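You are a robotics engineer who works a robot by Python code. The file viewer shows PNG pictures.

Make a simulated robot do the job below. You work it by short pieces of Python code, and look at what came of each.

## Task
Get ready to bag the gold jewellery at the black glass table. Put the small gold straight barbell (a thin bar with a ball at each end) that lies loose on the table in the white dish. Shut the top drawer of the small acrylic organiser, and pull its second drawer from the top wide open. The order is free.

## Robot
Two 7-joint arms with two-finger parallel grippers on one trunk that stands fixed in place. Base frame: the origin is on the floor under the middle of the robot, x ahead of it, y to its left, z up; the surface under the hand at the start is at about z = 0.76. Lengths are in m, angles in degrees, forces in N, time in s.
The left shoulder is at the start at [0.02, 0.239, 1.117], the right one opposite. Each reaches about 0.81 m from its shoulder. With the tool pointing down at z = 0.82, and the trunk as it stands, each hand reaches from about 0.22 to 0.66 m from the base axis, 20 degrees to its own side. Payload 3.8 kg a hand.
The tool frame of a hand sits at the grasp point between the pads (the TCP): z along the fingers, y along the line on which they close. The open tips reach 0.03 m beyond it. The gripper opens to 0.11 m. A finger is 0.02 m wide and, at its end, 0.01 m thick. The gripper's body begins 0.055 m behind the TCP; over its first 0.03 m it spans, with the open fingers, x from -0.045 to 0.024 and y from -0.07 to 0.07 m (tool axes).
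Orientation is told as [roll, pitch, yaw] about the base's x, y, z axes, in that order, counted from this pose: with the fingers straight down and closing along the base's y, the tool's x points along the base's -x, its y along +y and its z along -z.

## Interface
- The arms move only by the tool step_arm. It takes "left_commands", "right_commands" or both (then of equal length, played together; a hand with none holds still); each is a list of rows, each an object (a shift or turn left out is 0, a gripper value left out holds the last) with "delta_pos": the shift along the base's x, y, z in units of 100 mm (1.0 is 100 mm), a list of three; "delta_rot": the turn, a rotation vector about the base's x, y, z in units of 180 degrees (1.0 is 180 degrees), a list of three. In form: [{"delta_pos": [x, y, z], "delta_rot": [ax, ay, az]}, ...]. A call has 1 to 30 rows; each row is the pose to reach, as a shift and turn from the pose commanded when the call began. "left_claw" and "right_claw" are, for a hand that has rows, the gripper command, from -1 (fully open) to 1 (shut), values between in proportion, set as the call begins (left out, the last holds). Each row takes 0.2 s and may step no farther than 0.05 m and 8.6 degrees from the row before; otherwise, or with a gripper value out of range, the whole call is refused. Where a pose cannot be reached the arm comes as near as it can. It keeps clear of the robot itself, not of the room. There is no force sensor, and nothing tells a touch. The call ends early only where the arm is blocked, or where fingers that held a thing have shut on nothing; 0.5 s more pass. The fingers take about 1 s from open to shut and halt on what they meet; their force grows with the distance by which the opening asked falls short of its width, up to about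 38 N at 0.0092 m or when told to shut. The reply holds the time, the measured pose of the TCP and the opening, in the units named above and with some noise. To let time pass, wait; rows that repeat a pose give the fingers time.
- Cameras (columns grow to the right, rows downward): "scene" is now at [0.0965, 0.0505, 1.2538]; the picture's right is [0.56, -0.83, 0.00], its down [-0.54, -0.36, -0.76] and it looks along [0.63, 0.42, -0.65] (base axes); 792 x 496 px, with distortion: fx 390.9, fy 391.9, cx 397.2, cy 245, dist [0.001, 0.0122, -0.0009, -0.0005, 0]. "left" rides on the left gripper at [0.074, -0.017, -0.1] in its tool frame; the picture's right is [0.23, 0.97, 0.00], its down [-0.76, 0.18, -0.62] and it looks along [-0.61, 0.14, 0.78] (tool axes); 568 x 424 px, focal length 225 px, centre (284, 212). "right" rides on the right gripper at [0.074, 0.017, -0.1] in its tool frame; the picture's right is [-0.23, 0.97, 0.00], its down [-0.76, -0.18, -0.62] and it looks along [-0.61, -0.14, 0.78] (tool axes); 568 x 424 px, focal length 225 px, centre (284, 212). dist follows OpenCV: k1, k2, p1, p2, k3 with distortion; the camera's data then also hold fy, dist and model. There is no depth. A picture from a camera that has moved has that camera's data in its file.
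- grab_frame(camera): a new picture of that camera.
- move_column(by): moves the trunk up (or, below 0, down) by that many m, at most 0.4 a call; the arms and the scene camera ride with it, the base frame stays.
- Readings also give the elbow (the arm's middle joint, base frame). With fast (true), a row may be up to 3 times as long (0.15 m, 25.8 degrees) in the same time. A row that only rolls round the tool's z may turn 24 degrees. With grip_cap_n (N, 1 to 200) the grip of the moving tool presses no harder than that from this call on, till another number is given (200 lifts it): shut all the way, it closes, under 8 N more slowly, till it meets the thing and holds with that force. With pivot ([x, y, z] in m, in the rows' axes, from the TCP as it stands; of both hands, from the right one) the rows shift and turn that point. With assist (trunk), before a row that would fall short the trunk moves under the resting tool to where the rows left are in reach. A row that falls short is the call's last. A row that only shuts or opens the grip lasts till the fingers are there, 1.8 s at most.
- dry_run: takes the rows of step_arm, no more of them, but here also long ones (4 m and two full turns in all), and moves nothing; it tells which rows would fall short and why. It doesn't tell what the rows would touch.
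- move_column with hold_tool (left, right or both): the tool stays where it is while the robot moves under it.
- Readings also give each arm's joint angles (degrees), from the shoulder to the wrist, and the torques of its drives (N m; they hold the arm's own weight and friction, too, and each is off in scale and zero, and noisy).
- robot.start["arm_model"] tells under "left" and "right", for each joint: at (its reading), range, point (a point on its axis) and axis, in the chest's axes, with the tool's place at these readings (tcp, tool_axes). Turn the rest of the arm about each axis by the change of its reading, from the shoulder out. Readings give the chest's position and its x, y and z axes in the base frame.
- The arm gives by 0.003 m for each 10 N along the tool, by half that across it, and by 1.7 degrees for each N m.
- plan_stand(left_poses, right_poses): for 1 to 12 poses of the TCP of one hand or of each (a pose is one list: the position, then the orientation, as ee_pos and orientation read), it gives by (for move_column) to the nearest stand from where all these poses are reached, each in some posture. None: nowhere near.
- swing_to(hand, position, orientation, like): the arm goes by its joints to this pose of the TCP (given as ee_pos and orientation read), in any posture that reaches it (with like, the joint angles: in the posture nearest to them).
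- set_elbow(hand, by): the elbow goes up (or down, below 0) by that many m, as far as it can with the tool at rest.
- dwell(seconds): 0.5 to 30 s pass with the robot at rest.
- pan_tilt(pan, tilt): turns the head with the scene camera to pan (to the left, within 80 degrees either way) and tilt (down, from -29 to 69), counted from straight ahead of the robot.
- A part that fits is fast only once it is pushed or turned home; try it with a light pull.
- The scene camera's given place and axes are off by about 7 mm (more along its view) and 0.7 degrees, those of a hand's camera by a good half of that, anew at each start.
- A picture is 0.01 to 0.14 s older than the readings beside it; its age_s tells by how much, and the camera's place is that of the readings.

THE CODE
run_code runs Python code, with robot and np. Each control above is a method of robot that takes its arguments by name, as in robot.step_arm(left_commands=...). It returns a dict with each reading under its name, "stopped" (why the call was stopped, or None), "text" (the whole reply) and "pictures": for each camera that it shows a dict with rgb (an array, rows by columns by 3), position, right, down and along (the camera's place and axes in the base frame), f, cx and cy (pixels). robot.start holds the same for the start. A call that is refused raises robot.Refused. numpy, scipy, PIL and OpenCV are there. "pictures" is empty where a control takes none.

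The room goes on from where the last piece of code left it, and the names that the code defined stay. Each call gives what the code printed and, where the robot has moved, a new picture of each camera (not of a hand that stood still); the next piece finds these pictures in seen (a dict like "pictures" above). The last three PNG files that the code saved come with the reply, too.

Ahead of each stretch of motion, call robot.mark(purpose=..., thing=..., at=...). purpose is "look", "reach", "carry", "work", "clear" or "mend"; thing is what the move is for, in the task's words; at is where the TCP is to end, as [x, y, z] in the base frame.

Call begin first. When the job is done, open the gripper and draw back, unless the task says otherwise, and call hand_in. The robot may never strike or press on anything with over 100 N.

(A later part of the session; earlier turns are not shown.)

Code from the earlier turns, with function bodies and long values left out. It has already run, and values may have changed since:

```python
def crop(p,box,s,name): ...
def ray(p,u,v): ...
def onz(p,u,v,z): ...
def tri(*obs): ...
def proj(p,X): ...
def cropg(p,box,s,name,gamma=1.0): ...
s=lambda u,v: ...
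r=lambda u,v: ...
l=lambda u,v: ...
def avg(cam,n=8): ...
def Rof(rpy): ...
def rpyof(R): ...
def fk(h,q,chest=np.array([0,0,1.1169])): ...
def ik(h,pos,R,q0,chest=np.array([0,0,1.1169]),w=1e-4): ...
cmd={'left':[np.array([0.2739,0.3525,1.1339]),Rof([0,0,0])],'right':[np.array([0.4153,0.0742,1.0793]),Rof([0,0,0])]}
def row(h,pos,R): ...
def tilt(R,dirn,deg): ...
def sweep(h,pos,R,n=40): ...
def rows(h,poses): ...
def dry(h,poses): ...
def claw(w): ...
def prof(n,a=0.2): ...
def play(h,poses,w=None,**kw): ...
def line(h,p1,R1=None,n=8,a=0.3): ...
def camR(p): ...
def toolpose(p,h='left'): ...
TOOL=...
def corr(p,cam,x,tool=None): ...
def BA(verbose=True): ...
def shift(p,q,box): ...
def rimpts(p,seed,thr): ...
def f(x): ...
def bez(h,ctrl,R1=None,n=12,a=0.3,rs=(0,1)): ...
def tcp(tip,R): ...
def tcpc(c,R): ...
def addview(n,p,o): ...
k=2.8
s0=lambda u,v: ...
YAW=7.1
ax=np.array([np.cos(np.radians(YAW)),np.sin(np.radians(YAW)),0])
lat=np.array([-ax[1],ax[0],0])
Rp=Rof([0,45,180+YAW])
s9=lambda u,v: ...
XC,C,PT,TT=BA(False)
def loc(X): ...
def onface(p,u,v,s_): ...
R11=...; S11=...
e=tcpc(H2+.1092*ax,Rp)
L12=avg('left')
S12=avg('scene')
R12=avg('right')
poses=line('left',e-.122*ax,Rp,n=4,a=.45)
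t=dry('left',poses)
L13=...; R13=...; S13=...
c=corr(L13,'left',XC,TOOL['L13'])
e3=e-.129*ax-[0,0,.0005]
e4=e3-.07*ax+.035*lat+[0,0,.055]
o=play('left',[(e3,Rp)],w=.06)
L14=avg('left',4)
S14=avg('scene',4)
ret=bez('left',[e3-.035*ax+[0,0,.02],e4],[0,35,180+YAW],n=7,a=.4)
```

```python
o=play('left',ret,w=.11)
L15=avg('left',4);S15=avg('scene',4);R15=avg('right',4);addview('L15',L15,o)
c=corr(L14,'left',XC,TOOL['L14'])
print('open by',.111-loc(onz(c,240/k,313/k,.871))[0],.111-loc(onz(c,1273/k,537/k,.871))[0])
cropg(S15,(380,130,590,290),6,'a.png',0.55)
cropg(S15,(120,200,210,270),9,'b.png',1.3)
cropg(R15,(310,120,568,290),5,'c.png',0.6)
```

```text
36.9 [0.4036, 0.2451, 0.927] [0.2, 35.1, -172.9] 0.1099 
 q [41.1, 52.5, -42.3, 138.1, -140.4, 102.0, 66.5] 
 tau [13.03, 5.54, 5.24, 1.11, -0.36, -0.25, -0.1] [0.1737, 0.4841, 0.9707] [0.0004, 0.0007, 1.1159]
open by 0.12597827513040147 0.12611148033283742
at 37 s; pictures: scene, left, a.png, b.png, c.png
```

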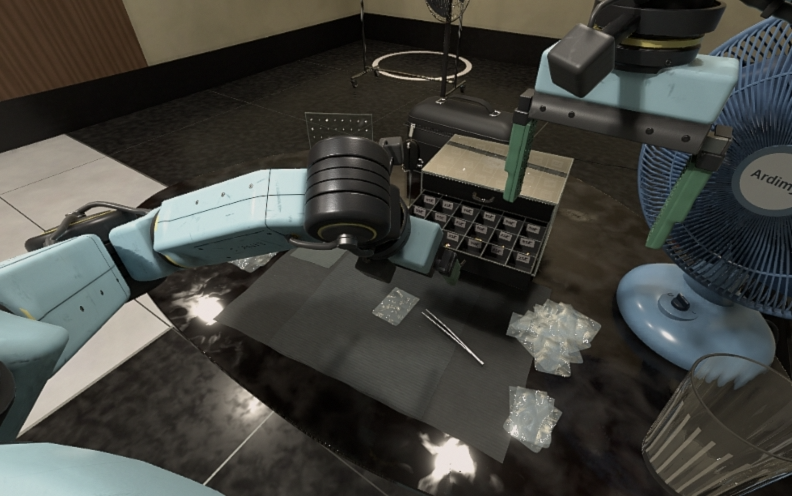

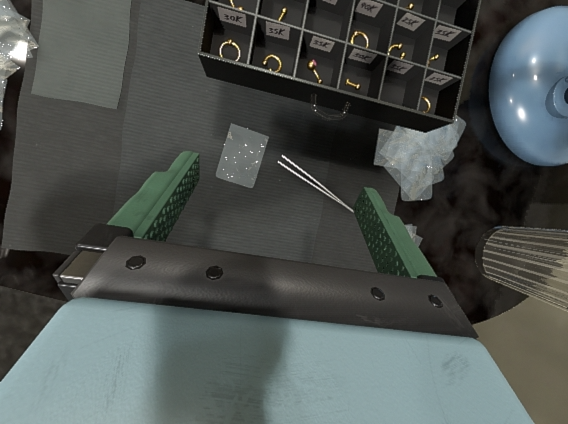

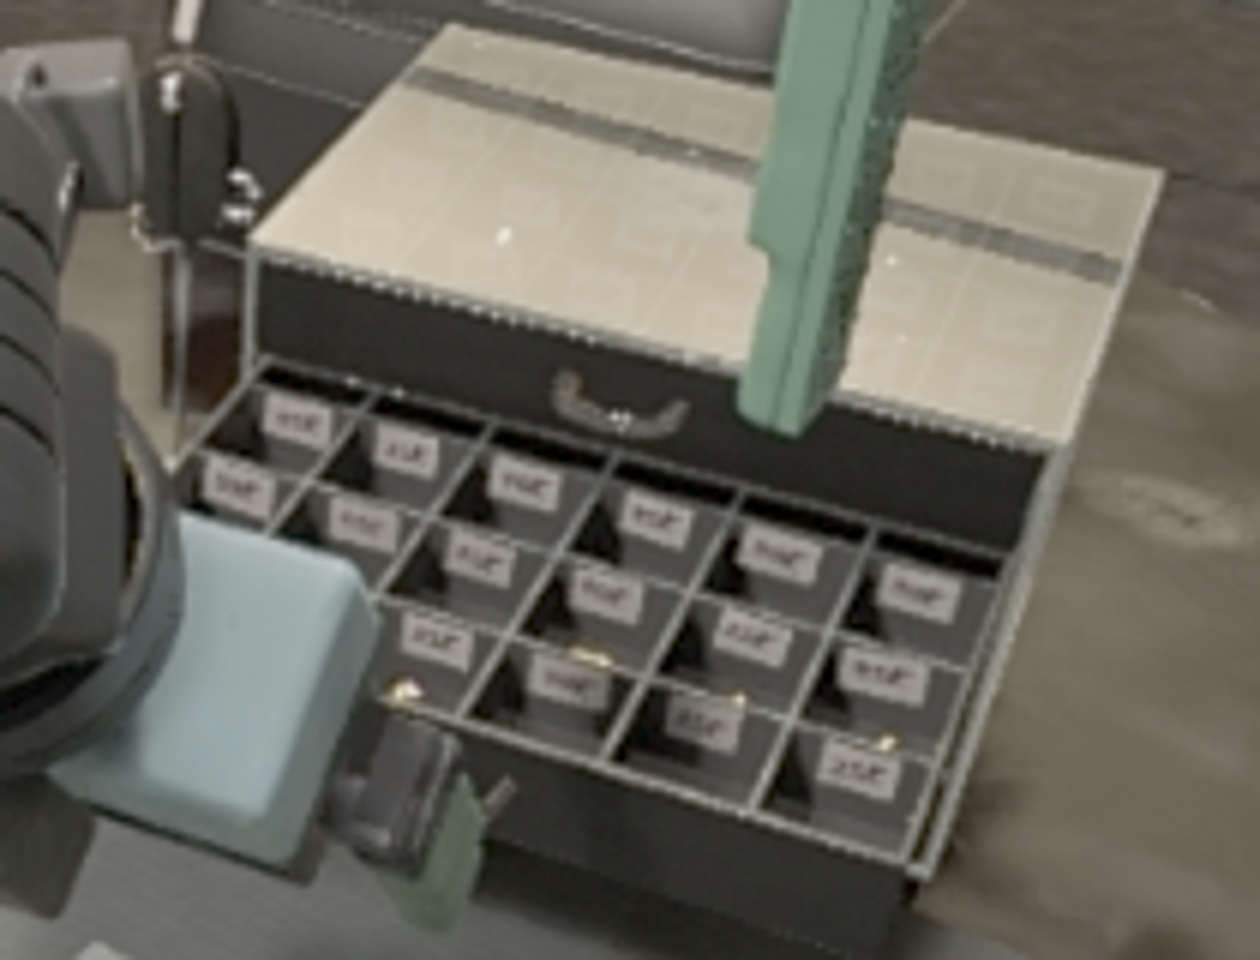

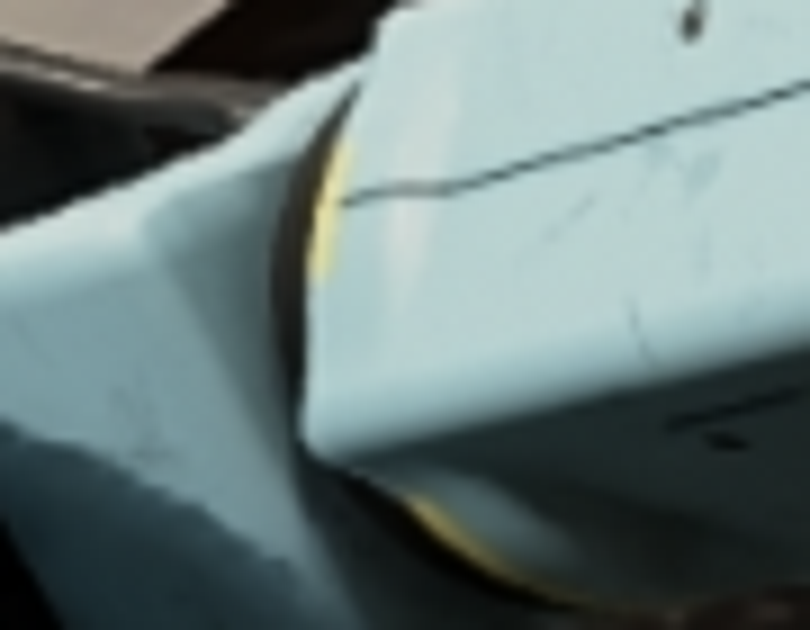

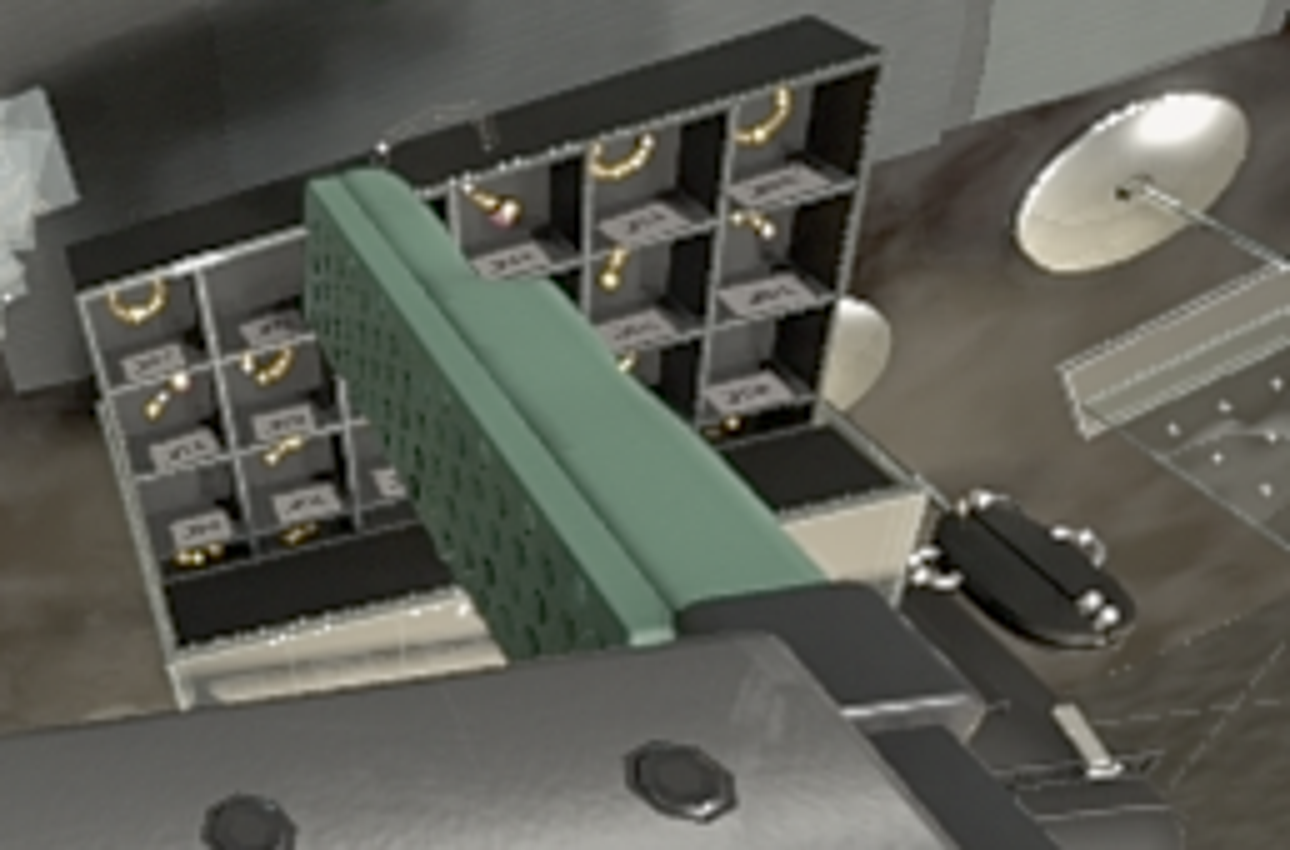

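Request:
hand_in()

```text
Handed in.
```

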